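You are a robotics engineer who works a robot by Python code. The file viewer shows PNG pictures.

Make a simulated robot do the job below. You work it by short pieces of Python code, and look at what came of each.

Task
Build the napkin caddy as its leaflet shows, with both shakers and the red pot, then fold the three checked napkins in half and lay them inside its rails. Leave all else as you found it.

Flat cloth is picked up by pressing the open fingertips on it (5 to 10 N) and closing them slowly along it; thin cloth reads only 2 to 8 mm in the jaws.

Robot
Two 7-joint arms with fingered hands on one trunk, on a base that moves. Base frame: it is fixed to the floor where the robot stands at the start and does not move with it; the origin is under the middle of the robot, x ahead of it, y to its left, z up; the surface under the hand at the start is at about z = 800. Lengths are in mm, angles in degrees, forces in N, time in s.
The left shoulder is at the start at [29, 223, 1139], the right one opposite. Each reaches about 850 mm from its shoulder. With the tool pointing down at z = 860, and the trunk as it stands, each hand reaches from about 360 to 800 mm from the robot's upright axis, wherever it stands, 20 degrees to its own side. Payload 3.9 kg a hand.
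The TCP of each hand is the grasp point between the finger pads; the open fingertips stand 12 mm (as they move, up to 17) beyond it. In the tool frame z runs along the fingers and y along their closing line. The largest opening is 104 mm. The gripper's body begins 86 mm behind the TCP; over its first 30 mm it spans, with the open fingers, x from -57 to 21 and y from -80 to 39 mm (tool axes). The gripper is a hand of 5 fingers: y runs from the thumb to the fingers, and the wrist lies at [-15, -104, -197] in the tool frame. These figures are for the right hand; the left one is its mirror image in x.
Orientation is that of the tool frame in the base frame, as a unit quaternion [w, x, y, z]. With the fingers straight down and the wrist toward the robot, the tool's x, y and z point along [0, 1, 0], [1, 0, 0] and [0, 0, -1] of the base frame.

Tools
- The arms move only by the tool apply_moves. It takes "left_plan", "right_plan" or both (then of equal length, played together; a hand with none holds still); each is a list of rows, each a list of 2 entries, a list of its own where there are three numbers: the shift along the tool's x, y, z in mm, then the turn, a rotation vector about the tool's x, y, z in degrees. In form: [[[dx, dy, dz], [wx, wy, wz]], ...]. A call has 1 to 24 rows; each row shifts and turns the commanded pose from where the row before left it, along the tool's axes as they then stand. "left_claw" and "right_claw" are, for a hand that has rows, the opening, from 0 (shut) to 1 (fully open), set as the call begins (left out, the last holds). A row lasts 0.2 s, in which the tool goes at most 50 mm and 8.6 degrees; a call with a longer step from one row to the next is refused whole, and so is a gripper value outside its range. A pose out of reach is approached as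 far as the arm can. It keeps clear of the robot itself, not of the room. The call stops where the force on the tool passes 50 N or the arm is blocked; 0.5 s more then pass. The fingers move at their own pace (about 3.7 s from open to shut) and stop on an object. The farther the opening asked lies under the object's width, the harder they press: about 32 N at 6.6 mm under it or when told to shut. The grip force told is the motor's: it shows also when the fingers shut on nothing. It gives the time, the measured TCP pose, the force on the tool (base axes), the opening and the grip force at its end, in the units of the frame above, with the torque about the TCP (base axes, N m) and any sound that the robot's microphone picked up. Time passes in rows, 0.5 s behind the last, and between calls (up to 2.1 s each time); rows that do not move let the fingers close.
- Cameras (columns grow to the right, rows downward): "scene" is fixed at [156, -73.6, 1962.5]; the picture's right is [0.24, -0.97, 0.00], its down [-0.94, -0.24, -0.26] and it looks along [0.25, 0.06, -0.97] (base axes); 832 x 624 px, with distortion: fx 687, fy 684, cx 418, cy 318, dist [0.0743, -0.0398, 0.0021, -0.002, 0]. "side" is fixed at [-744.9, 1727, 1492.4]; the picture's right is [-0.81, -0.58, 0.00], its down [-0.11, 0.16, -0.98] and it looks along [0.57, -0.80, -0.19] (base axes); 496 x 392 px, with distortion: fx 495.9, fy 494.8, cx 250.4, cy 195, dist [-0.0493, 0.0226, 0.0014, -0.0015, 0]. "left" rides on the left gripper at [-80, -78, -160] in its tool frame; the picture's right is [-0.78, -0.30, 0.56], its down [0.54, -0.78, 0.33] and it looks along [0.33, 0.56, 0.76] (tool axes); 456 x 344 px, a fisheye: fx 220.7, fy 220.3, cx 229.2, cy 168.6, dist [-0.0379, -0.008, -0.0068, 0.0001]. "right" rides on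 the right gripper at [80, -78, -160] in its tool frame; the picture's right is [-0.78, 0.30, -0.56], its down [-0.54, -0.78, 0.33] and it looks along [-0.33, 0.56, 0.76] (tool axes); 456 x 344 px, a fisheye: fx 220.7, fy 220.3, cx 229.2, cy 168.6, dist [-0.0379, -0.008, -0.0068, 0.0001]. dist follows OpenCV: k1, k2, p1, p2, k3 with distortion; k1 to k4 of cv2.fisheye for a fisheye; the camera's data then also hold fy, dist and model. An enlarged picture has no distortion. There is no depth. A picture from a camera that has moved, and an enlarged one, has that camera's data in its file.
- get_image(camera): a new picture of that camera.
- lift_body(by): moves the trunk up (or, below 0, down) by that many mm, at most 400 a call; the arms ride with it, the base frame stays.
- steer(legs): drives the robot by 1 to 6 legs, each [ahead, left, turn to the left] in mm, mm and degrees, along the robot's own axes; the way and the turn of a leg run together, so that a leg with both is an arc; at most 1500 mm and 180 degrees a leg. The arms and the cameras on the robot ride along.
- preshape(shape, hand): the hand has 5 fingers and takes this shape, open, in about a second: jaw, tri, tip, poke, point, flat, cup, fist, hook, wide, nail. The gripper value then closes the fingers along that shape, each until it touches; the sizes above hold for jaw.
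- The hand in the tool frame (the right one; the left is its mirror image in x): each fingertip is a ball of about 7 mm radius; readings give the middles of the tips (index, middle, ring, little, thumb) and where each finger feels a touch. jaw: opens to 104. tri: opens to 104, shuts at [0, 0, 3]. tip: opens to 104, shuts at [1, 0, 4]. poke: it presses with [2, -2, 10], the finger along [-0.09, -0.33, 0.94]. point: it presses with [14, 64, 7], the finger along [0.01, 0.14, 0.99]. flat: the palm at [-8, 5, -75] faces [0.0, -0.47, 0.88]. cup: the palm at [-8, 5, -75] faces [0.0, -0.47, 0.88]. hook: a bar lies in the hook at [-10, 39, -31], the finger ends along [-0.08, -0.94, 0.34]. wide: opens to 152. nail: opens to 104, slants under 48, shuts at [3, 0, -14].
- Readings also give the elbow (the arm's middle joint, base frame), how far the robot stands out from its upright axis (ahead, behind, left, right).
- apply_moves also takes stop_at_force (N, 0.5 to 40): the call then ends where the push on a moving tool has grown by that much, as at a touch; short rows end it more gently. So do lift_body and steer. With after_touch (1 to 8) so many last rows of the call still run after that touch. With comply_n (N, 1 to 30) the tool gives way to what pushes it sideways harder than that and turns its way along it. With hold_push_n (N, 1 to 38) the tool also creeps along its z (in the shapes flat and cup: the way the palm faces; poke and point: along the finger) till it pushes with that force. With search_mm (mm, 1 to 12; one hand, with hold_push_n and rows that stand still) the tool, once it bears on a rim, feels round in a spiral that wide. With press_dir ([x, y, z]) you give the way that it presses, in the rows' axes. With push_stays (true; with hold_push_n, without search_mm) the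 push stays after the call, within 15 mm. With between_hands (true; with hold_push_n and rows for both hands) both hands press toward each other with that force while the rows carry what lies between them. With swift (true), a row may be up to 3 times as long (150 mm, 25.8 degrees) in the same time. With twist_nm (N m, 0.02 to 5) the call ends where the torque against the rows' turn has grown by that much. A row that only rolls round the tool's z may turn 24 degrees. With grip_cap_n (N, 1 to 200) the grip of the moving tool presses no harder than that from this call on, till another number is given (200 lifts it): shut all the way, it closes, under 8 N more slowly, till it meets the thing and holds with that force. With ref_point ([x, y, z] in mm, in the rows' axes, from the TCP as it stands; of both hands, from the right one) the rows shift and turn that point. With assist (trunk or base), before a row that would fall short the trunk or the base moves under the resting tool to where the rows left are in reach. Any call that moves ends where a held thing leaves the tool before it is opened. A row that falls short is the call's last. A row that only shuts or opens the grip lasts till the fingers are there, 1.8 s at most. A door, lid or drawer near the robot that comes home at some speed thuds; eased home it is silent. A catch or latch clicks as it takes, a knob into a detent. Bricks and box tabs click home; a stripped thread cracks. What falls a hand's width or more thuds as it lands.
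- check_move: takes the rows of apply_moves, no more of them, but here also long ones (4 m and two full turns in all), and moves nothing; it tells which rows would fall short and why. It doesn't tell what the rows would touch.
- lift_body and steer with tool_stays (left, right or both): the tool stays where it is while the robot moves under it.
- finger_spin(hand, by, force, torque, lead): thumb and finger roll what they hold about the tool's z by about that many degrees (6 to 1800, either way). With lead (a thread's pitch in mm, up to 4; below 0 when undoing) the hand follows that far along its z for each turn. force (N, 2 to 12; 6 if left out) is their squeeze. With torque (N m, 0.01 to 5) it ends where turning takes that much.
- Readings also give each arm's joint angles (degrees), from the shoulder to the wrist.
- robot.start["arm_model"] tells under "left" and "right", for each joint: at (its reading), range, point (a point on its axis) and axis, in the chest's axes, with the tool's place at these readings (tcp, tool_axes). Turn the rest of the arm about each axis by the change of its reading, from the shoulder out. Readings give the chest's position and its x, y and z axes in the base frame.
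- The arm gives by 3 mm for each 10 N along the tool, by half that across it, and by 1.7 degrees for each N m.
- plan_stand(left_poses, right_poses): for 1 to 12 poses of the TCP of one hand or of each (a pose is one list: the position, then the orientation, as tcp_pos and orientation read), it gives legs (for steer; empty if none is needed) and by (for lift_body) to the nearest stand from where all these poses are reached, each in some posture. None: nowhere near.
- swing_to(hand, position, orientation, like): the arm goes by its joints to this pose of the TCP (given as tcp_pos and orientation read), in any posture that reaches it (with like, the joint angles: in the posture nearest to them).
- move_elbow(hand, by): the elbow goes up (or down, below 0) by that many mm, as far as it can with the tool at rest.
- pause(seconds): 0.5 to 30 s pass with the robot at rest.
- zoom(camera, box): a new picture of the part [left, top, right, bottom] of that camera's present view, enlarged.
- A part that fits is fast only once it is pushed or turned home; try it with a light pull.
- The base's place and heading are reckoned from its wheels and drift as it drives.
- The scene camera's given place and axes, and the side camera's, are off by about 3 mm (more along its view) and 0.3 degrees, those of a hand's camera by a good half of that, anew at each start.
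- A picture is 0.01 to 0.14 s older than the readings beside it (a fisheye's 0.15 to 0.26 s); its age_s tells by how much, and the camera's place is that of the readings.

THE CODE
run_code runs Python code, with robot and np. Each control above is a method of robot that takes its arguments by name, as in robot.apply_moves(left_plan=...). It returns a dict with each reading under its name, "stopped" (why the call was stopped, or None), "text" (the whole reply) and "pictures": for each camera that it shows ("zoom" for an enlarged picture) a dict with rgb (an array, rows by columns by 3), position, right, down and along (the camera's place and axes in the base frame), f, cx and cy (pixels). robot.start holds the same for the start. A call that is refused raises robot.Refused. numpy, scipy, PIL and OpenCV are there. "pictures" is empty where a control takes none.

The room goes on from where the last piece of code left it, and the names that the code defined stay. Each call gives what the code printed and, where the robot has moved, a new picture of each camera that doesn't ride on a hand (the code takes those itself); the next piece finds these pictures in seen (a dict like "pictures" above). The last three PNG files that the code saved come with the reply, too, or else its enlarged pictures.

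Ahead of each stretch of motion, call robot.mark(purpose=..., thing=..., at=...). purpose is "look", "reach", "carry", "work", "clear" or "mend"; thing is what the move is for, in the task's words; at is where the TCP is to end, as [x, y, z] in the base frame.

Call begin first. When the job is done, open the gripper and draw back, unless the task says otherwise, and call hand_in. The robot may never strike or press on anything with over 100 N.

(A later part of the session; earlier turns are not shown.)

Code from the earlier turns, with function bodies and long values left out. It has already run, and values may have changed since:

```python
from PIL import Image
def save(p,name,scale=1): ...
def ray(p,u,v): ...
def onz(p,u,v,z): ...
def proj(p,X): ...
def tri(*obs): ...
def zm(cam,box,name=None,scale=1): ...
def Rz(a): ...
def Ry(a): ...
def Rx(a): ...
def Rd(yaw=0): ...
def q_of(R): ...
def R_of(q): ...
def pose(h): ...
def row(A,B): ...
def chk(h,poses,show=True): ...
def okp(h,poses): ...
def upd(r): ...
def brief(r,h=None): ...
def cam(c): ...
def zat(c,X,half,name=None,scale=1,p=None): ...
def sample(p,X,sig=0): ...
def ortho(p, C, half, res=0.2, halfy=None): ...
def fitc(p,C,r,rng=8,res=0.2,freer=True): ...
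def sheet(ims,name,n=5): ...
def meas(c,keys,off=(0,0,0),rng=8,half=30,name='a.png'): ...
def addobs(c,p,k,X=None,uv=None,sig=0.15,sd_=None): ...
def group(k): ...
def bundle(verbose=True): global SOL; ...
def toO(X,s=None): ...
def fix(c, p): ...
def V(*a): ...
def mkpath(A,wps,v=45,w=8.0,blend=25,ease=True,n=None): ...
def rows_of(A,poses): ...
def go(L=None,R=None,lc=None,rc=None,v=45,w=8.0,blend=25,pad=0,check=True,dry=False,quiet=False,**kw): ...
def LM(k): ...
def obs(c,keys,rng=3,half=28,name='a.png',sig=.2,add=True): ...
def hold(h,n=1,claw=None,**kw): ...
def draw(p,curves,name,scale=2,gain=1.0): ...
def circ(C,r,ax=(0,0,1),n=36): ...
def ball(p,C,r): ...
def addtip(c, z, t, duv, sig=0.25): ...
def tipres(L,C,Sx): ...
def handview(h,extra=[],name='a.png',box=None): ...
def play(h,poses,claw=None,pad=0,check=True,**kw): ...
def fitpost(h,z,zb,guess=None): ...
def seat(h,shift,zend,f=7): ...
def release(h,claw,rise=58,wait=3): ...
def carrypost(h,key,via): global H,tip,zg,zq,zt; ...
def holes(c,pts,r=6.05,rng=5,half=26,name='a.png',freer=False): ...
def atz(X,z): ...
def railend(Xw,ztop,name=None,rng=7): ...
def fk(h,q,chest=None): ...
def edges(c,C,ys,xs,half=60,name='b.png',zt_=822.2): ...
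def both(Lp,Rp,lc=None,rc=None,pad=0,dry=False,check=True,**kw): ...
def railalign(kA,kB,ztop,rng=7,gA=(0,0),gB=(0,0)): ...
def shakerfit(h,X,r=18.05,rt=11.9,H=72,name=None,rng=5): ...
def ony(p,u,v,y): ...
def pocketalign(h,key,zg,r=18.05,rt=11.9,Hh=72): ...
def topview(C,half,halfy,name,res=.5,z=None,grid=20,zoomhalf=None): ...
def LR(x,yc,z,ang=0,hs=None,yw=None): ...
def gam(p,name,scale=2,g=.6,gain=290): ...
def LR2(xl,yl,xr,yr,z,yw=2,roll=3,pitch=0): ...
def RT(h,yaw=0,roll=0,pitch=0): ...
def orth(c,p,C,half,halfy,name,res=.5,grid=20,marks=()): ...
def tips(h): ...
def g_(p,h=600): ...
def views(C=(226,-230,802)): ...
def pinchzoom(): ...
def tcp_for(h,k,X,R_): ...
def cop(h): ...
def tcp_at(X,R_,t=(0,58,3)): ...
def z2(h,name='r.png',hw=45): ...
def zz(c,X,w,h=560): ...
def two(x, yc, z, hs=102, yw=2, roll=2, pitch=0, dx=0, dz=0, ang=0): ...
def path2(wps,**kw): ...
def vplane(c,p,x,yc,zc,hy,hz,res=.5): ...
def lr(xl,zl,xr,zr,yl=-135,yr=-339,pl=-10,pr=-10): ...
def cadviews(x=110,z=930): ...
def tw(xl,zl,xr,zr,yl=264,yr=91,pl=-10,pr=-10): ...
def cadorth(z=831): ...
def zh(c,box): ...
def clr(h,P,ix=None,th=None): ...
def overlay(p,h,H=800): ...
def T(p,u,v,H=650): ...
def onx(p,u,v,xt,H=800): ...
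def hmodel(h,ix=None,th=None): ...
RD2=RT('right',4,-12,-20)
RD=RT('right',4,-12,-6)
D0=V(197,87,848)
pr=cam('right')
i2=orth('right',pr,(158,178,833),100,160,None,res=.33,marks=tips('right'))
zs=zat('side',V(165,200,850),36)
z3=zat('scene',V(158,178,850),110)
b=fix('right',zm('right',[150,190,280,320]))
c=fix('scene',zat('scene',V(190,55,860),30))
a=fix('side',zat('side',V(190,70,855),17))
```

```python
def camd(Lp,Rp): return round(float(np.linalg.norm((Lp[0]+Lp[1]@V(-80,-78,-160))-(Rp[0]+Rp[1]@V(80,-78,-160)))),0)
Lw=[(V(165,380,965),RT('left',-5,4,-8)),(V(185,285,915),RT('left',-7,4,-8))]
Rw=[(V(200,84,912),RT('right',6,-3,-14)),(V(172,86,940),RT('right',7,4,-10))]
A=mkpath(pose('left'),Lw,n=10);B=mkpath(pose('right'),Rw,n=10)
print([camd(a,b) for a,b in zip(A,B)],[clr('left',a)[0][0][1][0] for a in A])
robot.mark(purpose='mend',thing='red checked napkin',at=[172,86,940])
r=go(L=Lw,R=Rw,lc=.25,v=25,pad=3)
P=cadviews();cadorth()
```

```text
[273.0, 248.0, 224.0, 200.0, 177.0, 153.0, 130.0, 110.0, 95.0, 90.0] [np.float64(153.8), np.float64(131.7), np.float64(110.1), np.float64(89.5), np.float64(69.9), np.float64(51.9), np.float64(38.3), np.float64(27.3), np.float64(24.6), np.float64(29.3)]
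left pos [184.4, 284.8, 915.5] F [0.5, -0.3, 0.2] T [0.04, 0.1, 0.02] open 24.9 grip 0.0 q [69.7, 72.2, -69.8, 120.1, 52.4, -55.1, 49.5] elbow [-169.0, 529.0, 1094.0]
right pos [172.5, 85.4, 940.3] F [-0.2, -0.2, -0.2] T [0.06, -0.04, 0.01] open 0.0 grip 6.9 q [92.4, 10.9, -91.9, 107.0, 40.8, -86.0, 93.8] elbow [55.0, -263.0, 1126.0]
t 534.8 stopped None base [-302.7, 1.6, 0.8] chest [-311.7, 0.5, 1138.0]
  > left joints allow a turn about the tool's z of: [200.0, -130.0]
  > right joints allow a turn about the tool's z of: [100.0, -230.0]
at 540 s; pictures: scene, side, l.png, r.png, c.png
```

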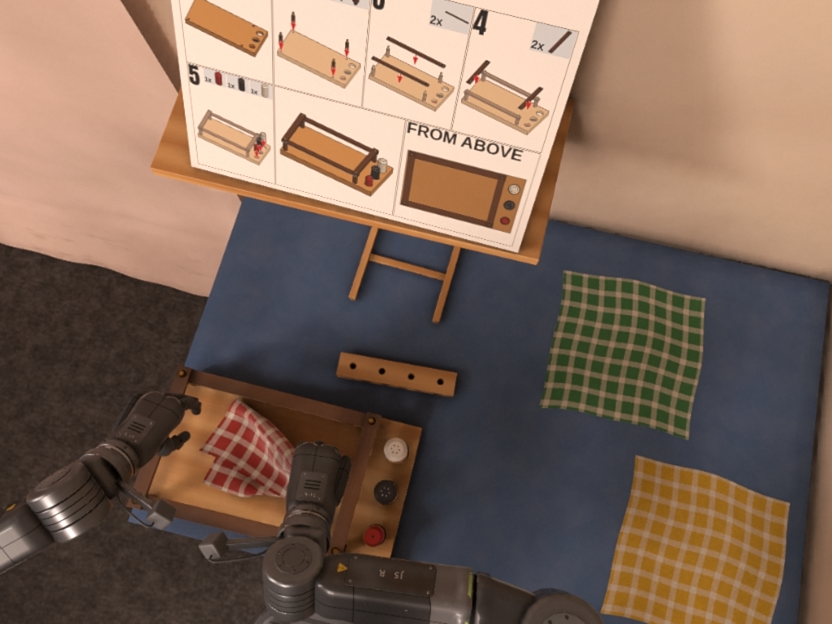

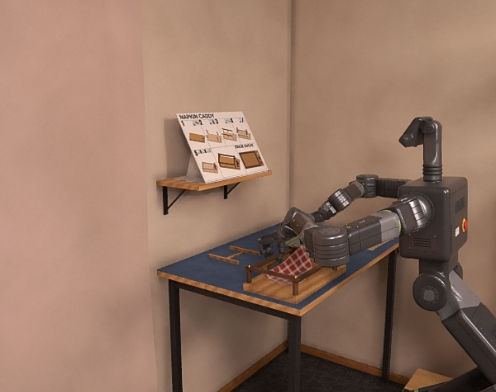

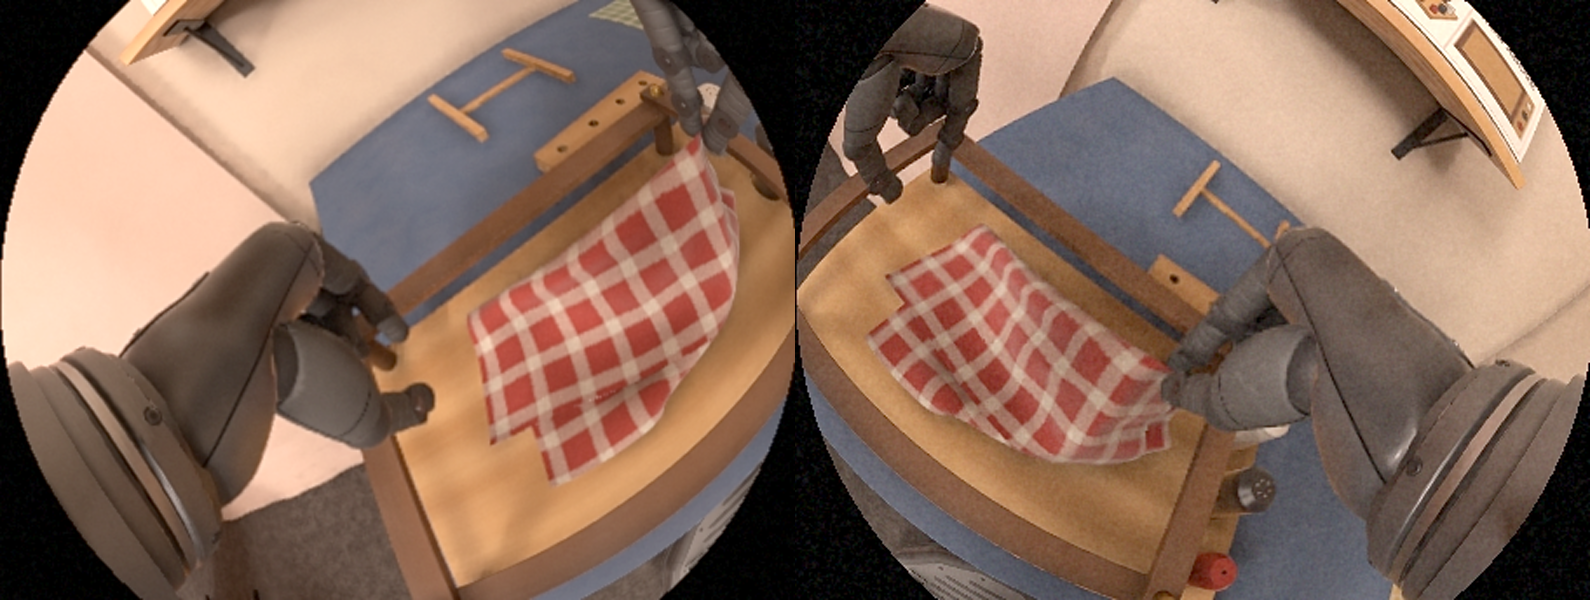

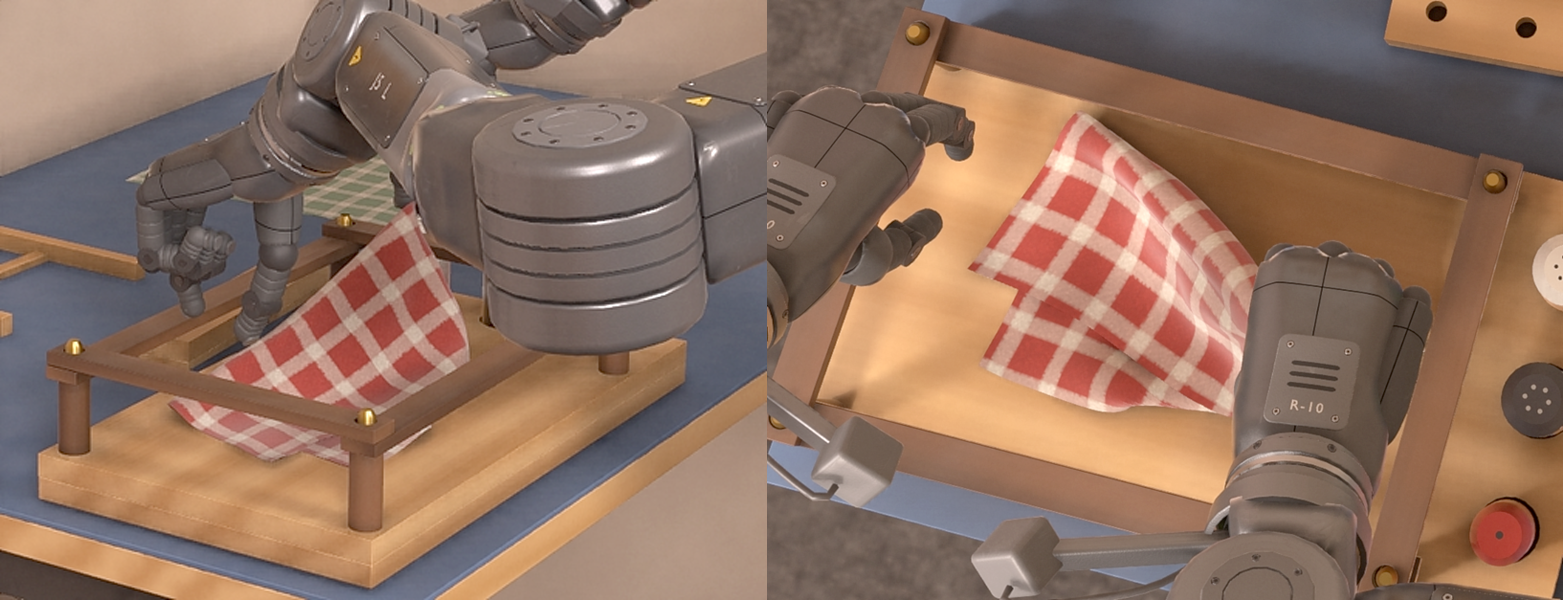

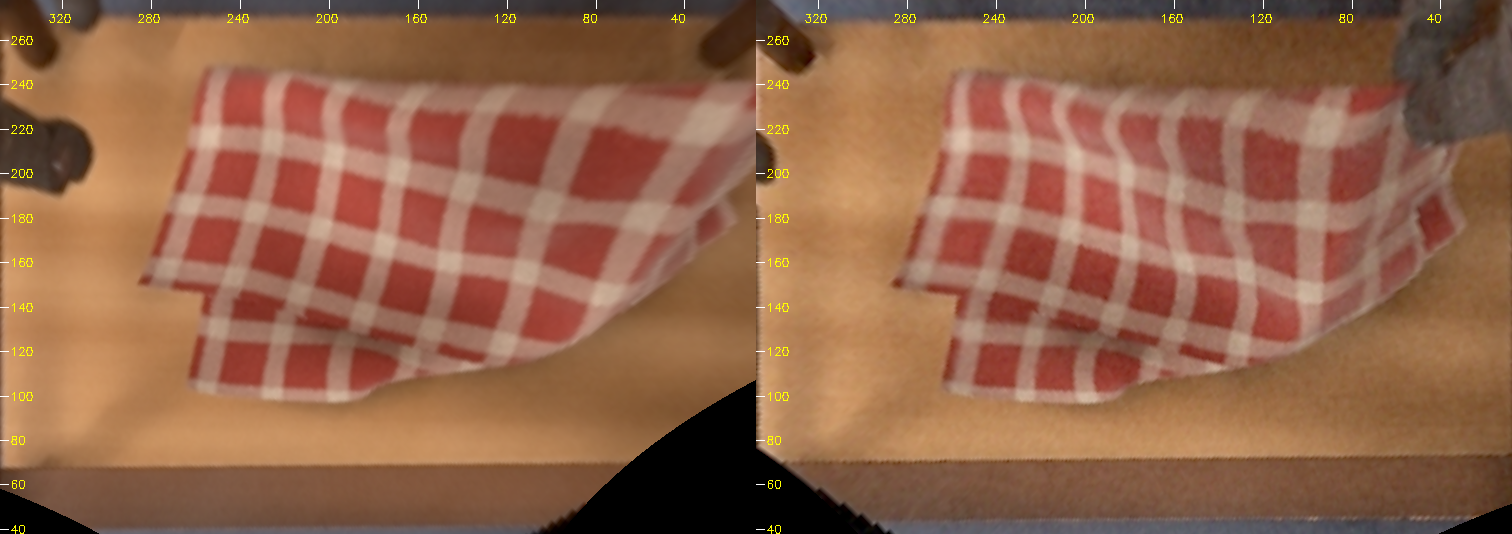

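```python
b=fix('right',zm('right',[140,205,230,295])); c=fix('left',zm('left',[375,75,455,155])); a=fix('side',zat('side',V(170,90,870),24))
Image.fromarray(np.hstack([g_(b,750),g_(c,750)])).save('l.png');Image.fromarray(g_(a,750)).save('r.png')
```

```text
at 544 s; pictures: l.png, r.png
```

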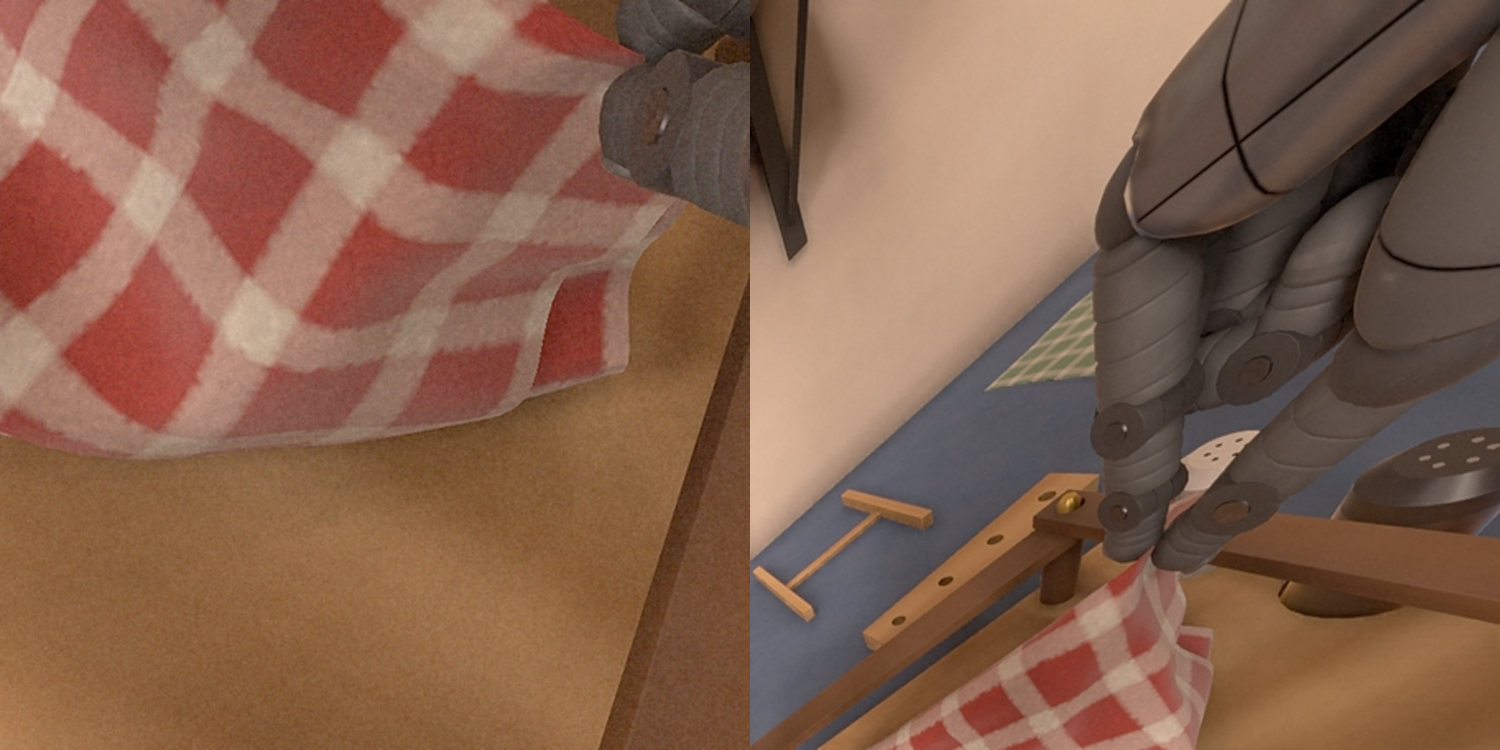

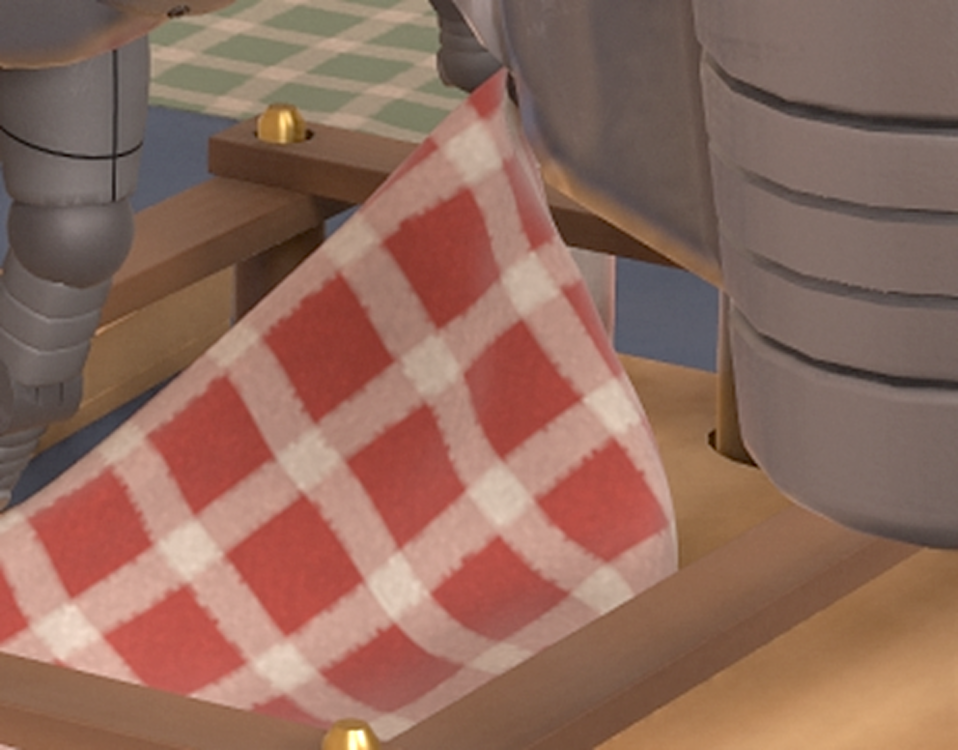

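```python
Lw=[(V(178,305,945),RT('left',-4,22,-6)),(V(165,315,965),RT('left',0,48,-4))]
Rw=[(V(176,125,1020),RT('right',6,4,-10)),(V(162,160,1122),RT('right',4,4,-10))]
A=mkpath(pose('left'),Lw,n=10);B=mkpath(pose('right'),Rw,n=10)
print([camd(a,b) for a,b in zip(A,B)],[clr('left',a)[0][0][1][0] for a in A])
robot.mark(purpose='mend',thing='red checked napkin',at=[162,160,1122])
r=go(L=Lw,R=Rw,lc=.45,v=22,pad=4)
def hangviews(C):
    pl=cam('left'); pr=cam('right')
    Image.fromarray(np.hstack([g_(pl,600),g_(pr,600)])).save('l.png')
    zs=zat('side',C,50); z3=zat('scene',C,110)
    Image.fromarray(np.hstack([g_(zs,700),g_(z3,700)])).save('r.png')
    return pl,pr,zs,z3
P=hangviews(V(160,180,990))
```

```text
[94.0, 103.0, 112.0, 123.0, 135.0, 149.0, 166.0, 183.0, 202.0, 212.0] [np.float64(30.0), np.float64(32.3), np.float64(36.6), np.float64(42.0), np.float64(46.6), np.float64(50.3), np.float64(54.0), np.float64(57.9), np.float64(61.9), np.float64(63.9)]
left pos [164.5, 315.4, 965.1] F [0.3, -0.4, 0.5] T [0.08, 0.06, 0.02] open 45.2 grip 0.0 q [61.4, 86.4, -65.6, 107.2, 123.0, -30.1, 15.3] elbow [-242.0, 548.0, 1122.0]
right pos [160.7, 159.6, 1121.8] F [-0.2, -0.3, 0.0] T [0.05, 0.0, 0.01] open 0.0 grip 7.6 q [115.2, -3.6, -82.4, 88.0, 63.9, -92.3, 88.8] elbow [32.0, -181.0, 1256.0]
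t 547.6 stopped None base [-302.7, 1.6, 0.8] chest [-312.2, 1.5, 1138.0]
  > left joints allow a turn about the tool's z of: [0.0, -180.0]
  > right joints allow a turn about the tool's z of: [50.0, -140.0]
at 549 s; pictures: scene, side, l.png, r.png
```

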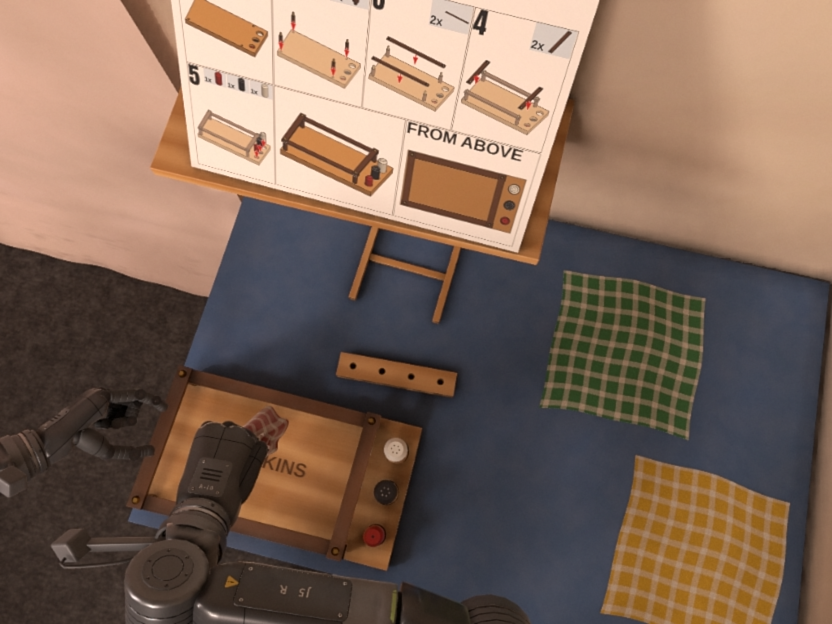

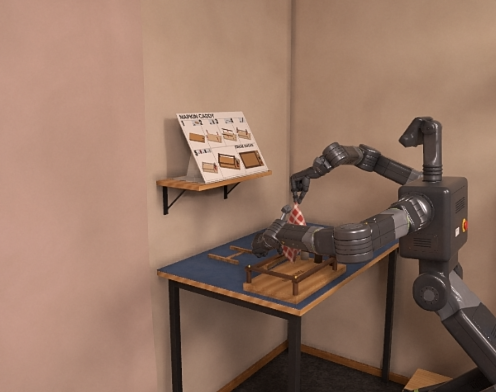

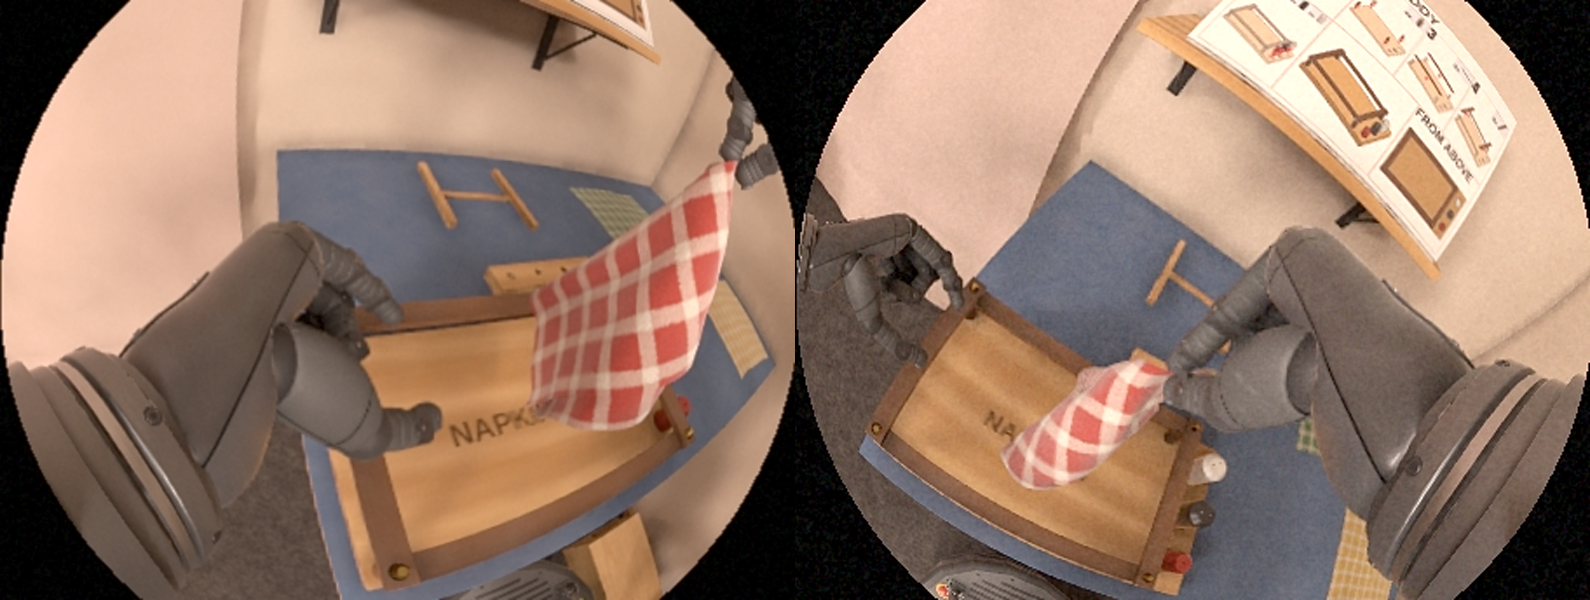

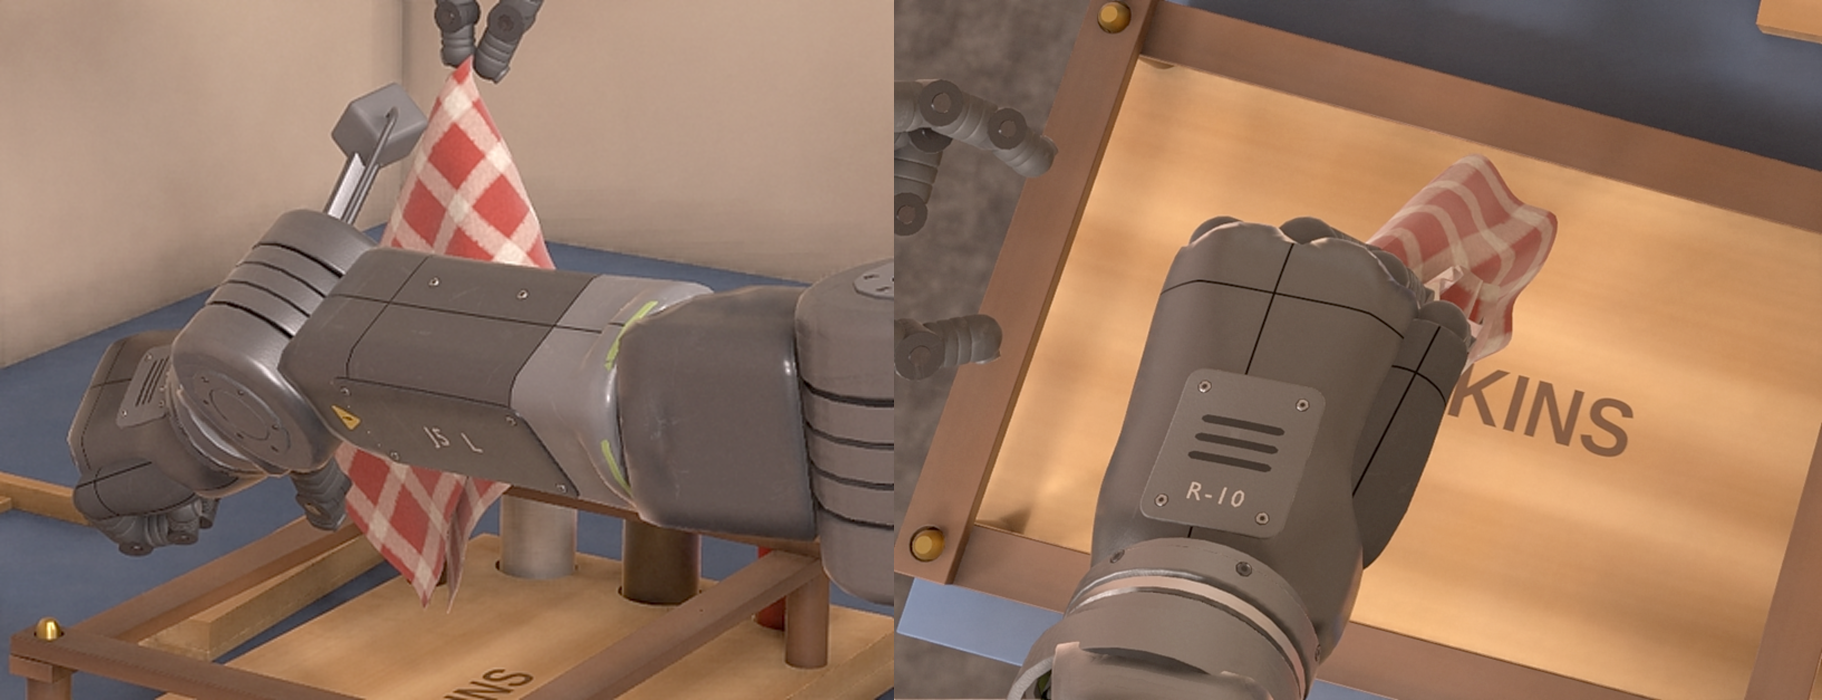

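```python
a=fix('left',zm('left',[290,80,440,260])); c=fix('scene',zat('scene',V(185,150,950),42)); s=fix('side',zat('side',V(160,160,900),24)); b=fix('right',zm('right',[105,190,225,290]))
Image.fromarray(np.hstack([g_(a,750),g_(c,750)])).save('l.png');Image.fromarray(np.hstack([g_(s,650),g_(b,650)])).save('r.png')
print(g_(a,750).shape,g_(c,750).shape,g_(s,650).shape)
```

```text
(750, 750, 3) (750, 995, 3) (650, 830, 3)
at 549 s; pictures: l.png, r.png
```

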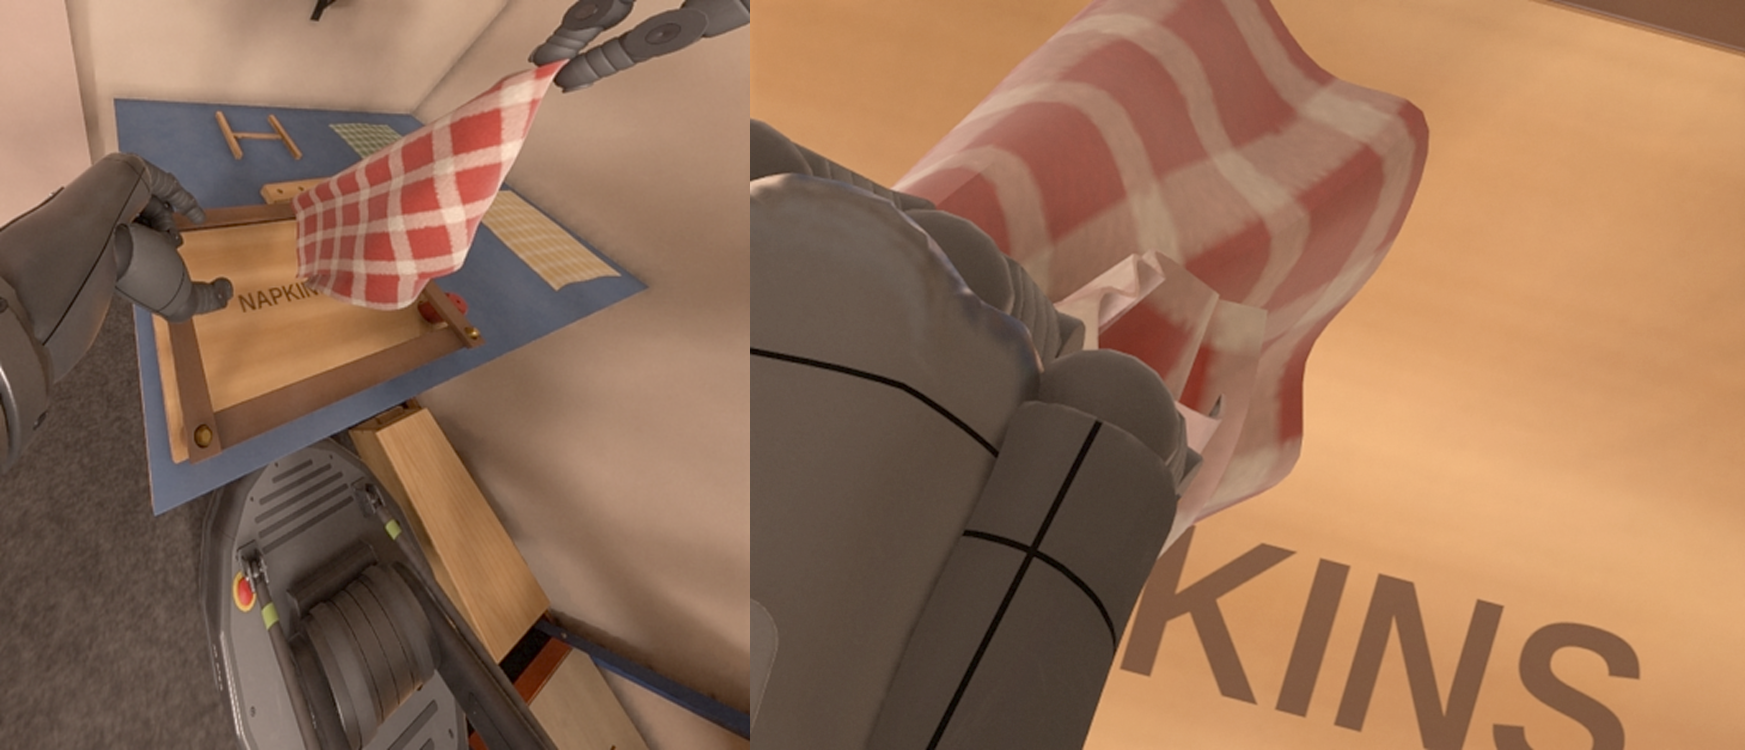

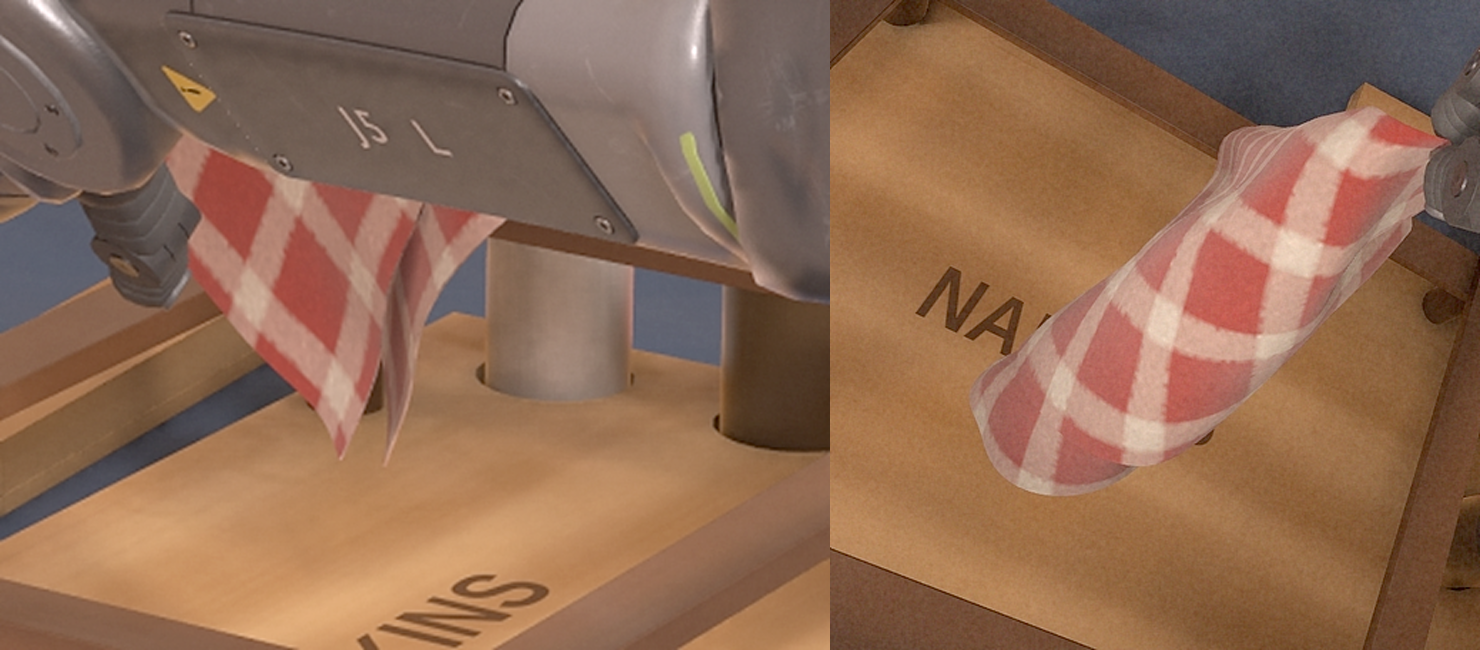

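```python
c=fix('scene',zat('scene',V(180,135,1085),22)); s=fix('side',zat('side',V(160,155,1075),20)); a=fix('left',zm('left',[380,75,445,160]))
Image.fromarray(np.hstack([g_(c,700),g_(s,700)])).save('l.png');Image.fromarray(g_(a,650)).save('r.png')
```

```text
at 549 s; pictures: l.png, r.png
```

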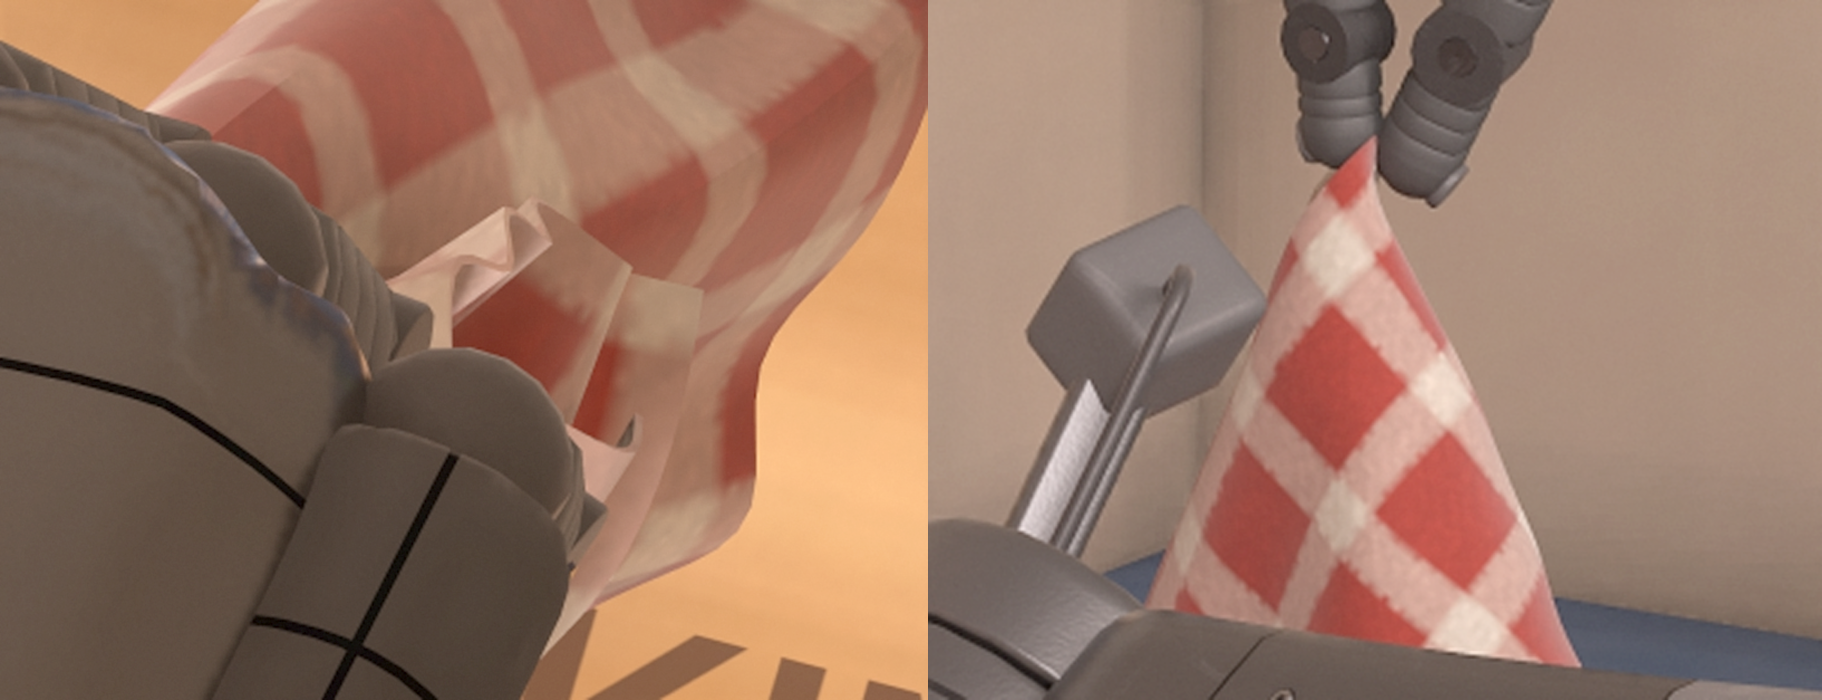

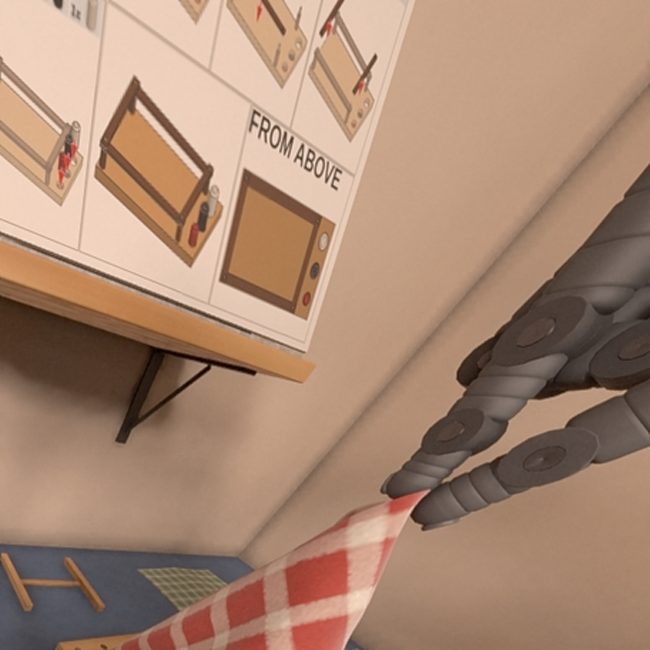

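```python
Rw=[(V(170,150,1180),RT('right',8,4,-10)),(V(290,-110,1180),RT('right',60,0,-5)),(V(325,-235,1130),RT('right',85,0,0)),(V(325,-240,1052),RT('right',85,0,0)),(V(235,-240,975),RT('right',85,-10,0)),(V(140,-240,865),RT('right',85,-22,0))]
pp=mkpath(pose('right'),Rw,v=35)
print(len(pp));print(robot.check_move(right_plan=rows_of(pose('right'),pp))['text'])
for yaw in (60,70):
    Rw2=[(V(170,150,1180),RT('right',8,4,-10)),(V(290,-110,1180),RT('right',yaw*.7,0,-5)),(V(325,-235,1130),RT('right',yaw,0,0)),(V(325,-240,1052),RT('right',yaw,0,0)),(V(235,-240,975),RT('right',yaw,-10,0)),(V(140,-240,865),RT('right',yaw,-22,0))]
    pp=mkpath(pose('right'),Rw2,v=35);print(yaw,robot.check_move(right_plan=rows_of(pose('right'),pp))['text'][:400])
```

```text
25
Traceback (most recent call last):
  File "code184", line 3, in <module>
    print(len(pp));print(robot.check_move(right_plan=rows_of(pose('right'),pp))['text'])
                         ~~~~~~~~~~~~~~~~^^^^^^^^^^^^^^^^^^^^^^^^^^^^^^^^^^^^^^
Refused: the rows must be a list of 1 to 24 entries
at 549 s; pictures: none, as the robot has not moved
```

```python
for yaw in (85,70,55):
    Rw2=[(V(170,150,1180),RT('right',8,4,-10)),(V(290,-110,1180),RT('right',yaw*.7,0,-5)),(V(325,-235,1130),RT('right',yaw,0,0)),(V(325,-240,1052),RT('right',yaw,0,0)),(V(235,-240,975),RT('right',yaw,-10,0)),(V(140,-240,865),RT('right',yaw,-22,0))]
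    pp=mkpath(pose('right'),Rw2,v=42);print(yaw,len(pp),robot.check_move(right_plan=rows_of(pose('right'),pp))['text'][:500])
```

```text
85 21 every row is in reach
right fingertips at the last pose, as now bent (base frame): [[140.0, -237.0, 859.0], [126.0, -240.0, 920.0], [139.0, -244.0, 933.0], [148.0, -245.0, 942.0], [144.0, -250.0, 860.0]]
70 21 every row is in reach
right fingertips at the last pose, as now bent (base frame): [[141.0, -237.0, 859.0], [126.0, -236.0, 921.0], [138.0, -243.0, 933.0], [146.0, -246.0, 943.0], [141.0, -251.0, 860.0]]
55 21 every row is in reach
right fingertips at the last pose, as now bent (base frame): [[141.0, -237.0, 859.0], [127.0, -232.0, 920.0], [137.0, -242.0, 933.0], [144.0, -248.0, 942.0], [138.0, -250.0, 860.0]]
at 549 s; pictures: scene, side
```

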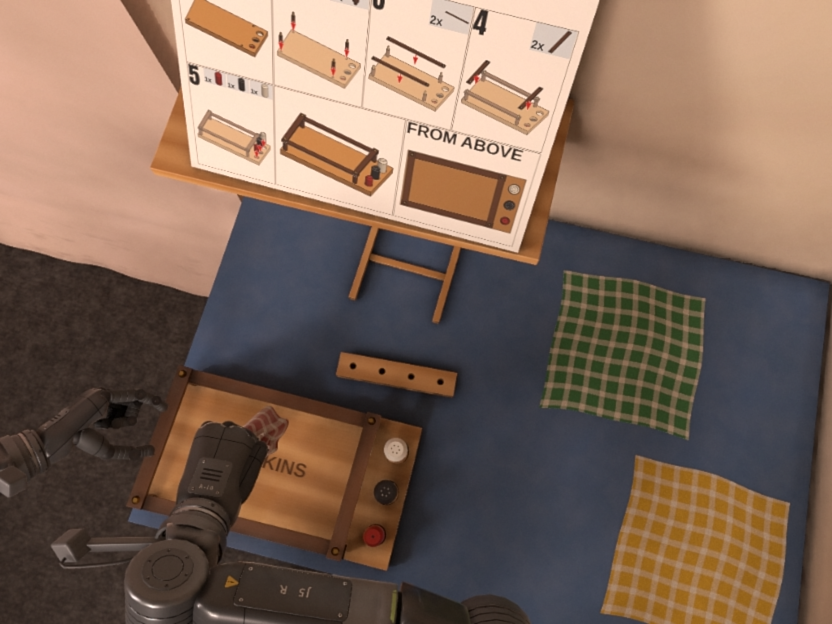

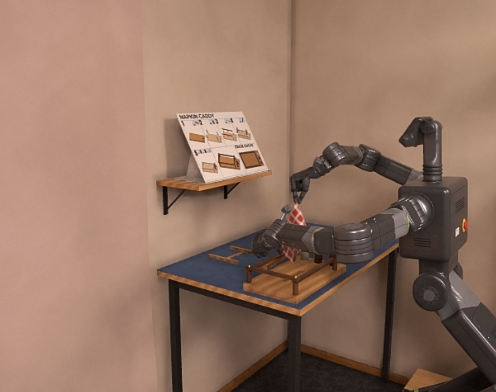

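```python
robot.mark(purpose='mend',thing='red checked napkin',at=[315,-205,1070])
Rw=[(V(165,152,1182),RT('right',10,4,-10)),(V(270,-90,1182),RT('right',58,0,-5)),(V(312,-200,1135),RT('right',80,0,0)),(V(315,-205,1072),RT('right',82,0,0))]
r=go(R=Rw,v=30,w=6,pad=4)
pr=cam('right'); z3=zat('scene',V(315,-205,950),90); zs=zat('side',V(315,-205,950),42)
Image.fromarray(np.hstack([g_(zs,700),g_(z3,700)])).save('r.png');Image.fromarray(g_(pr,600)).save('l.png')
```

```text
right pos [316.1, -205.2, 1070.4] F [0.1, -0.2, 0.0] T [0.05, 0.01, 0.0] open 0.0 grip 6.9 q [99.5, 26.6, -67.1, 39.5, 107.9, -94.4, -62.8] elbow [30.0, -351.0, 1172.0]
t 554.1 stopped None base [-302.7, 1.6, 0.8] chest [-311.5, -0.4, 1138.0]
  > right joints allow a turn about the tool's z of: [180.0, -10.0]
at 556 s; pictures: scene, side, r.png, l.png
```

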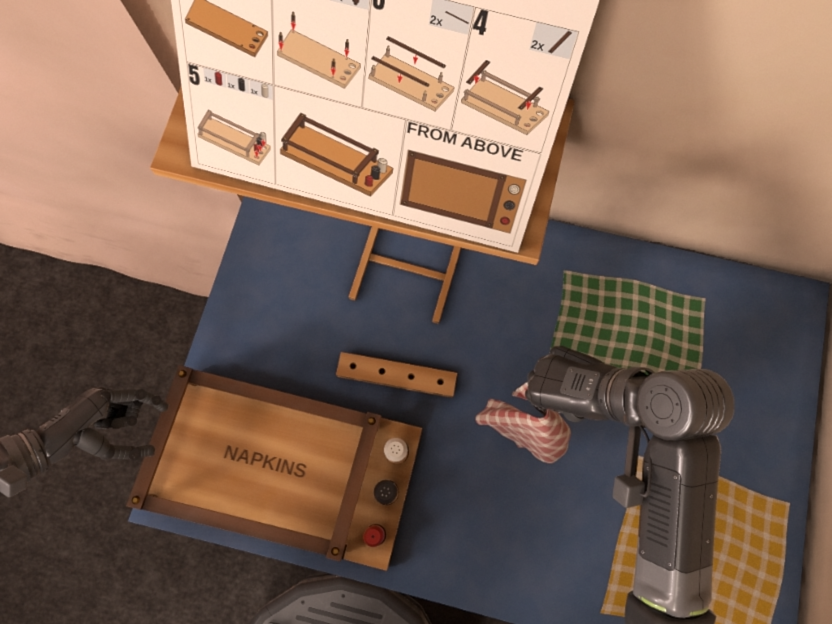

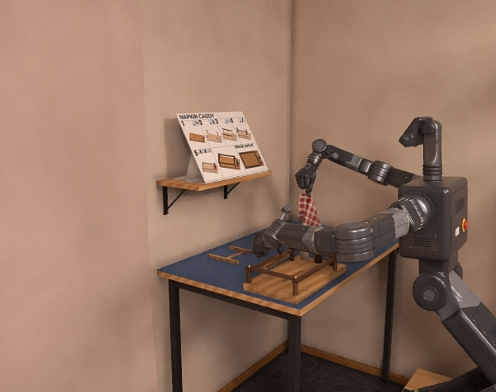

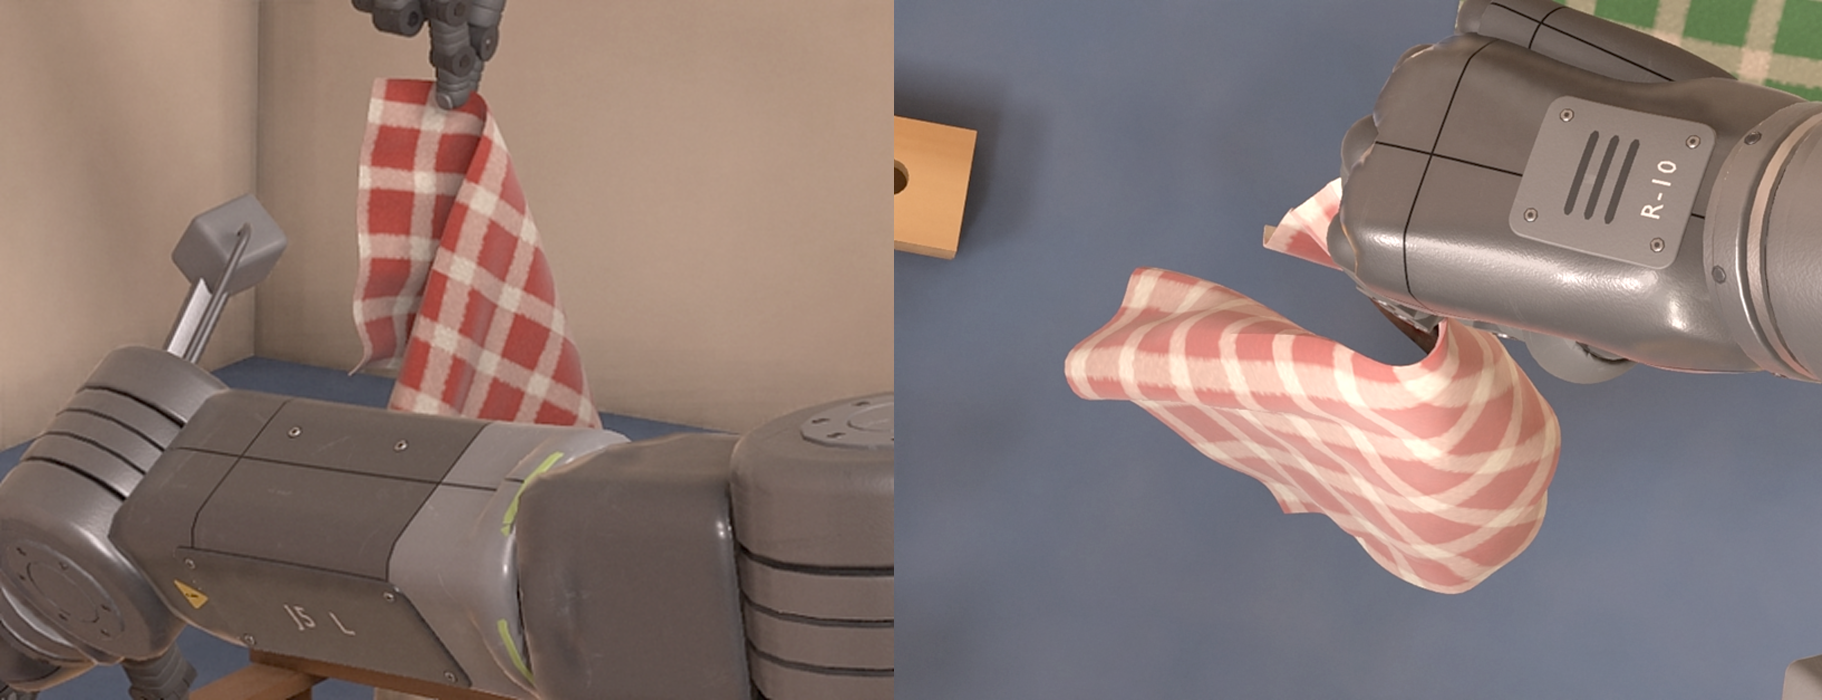

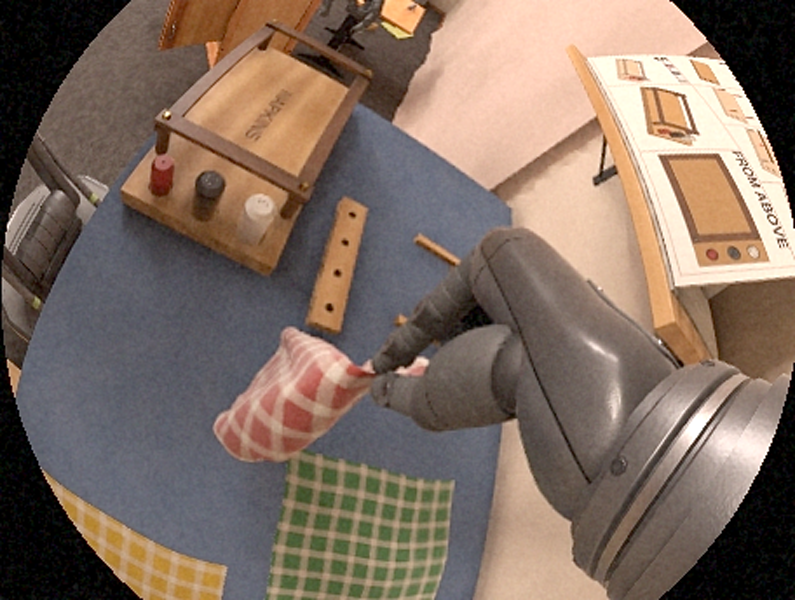

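```python
s=fix('side',zat('side',V(335,-200,1000),24)); c=fix('scene',zat('scene',V(345,-190,950),22))
Image.fromarray(np.hstack([g_(s,800),g_(c,800)])).save('l.png');print(g_(s,800).shape)
a=fix('left',zm('left',[340,100,450,210]));Image.fromarray(g_(a,800)).save('r.png')
```

```text
(800, 1022, 3)
at 556 s; pictures: r.png
```

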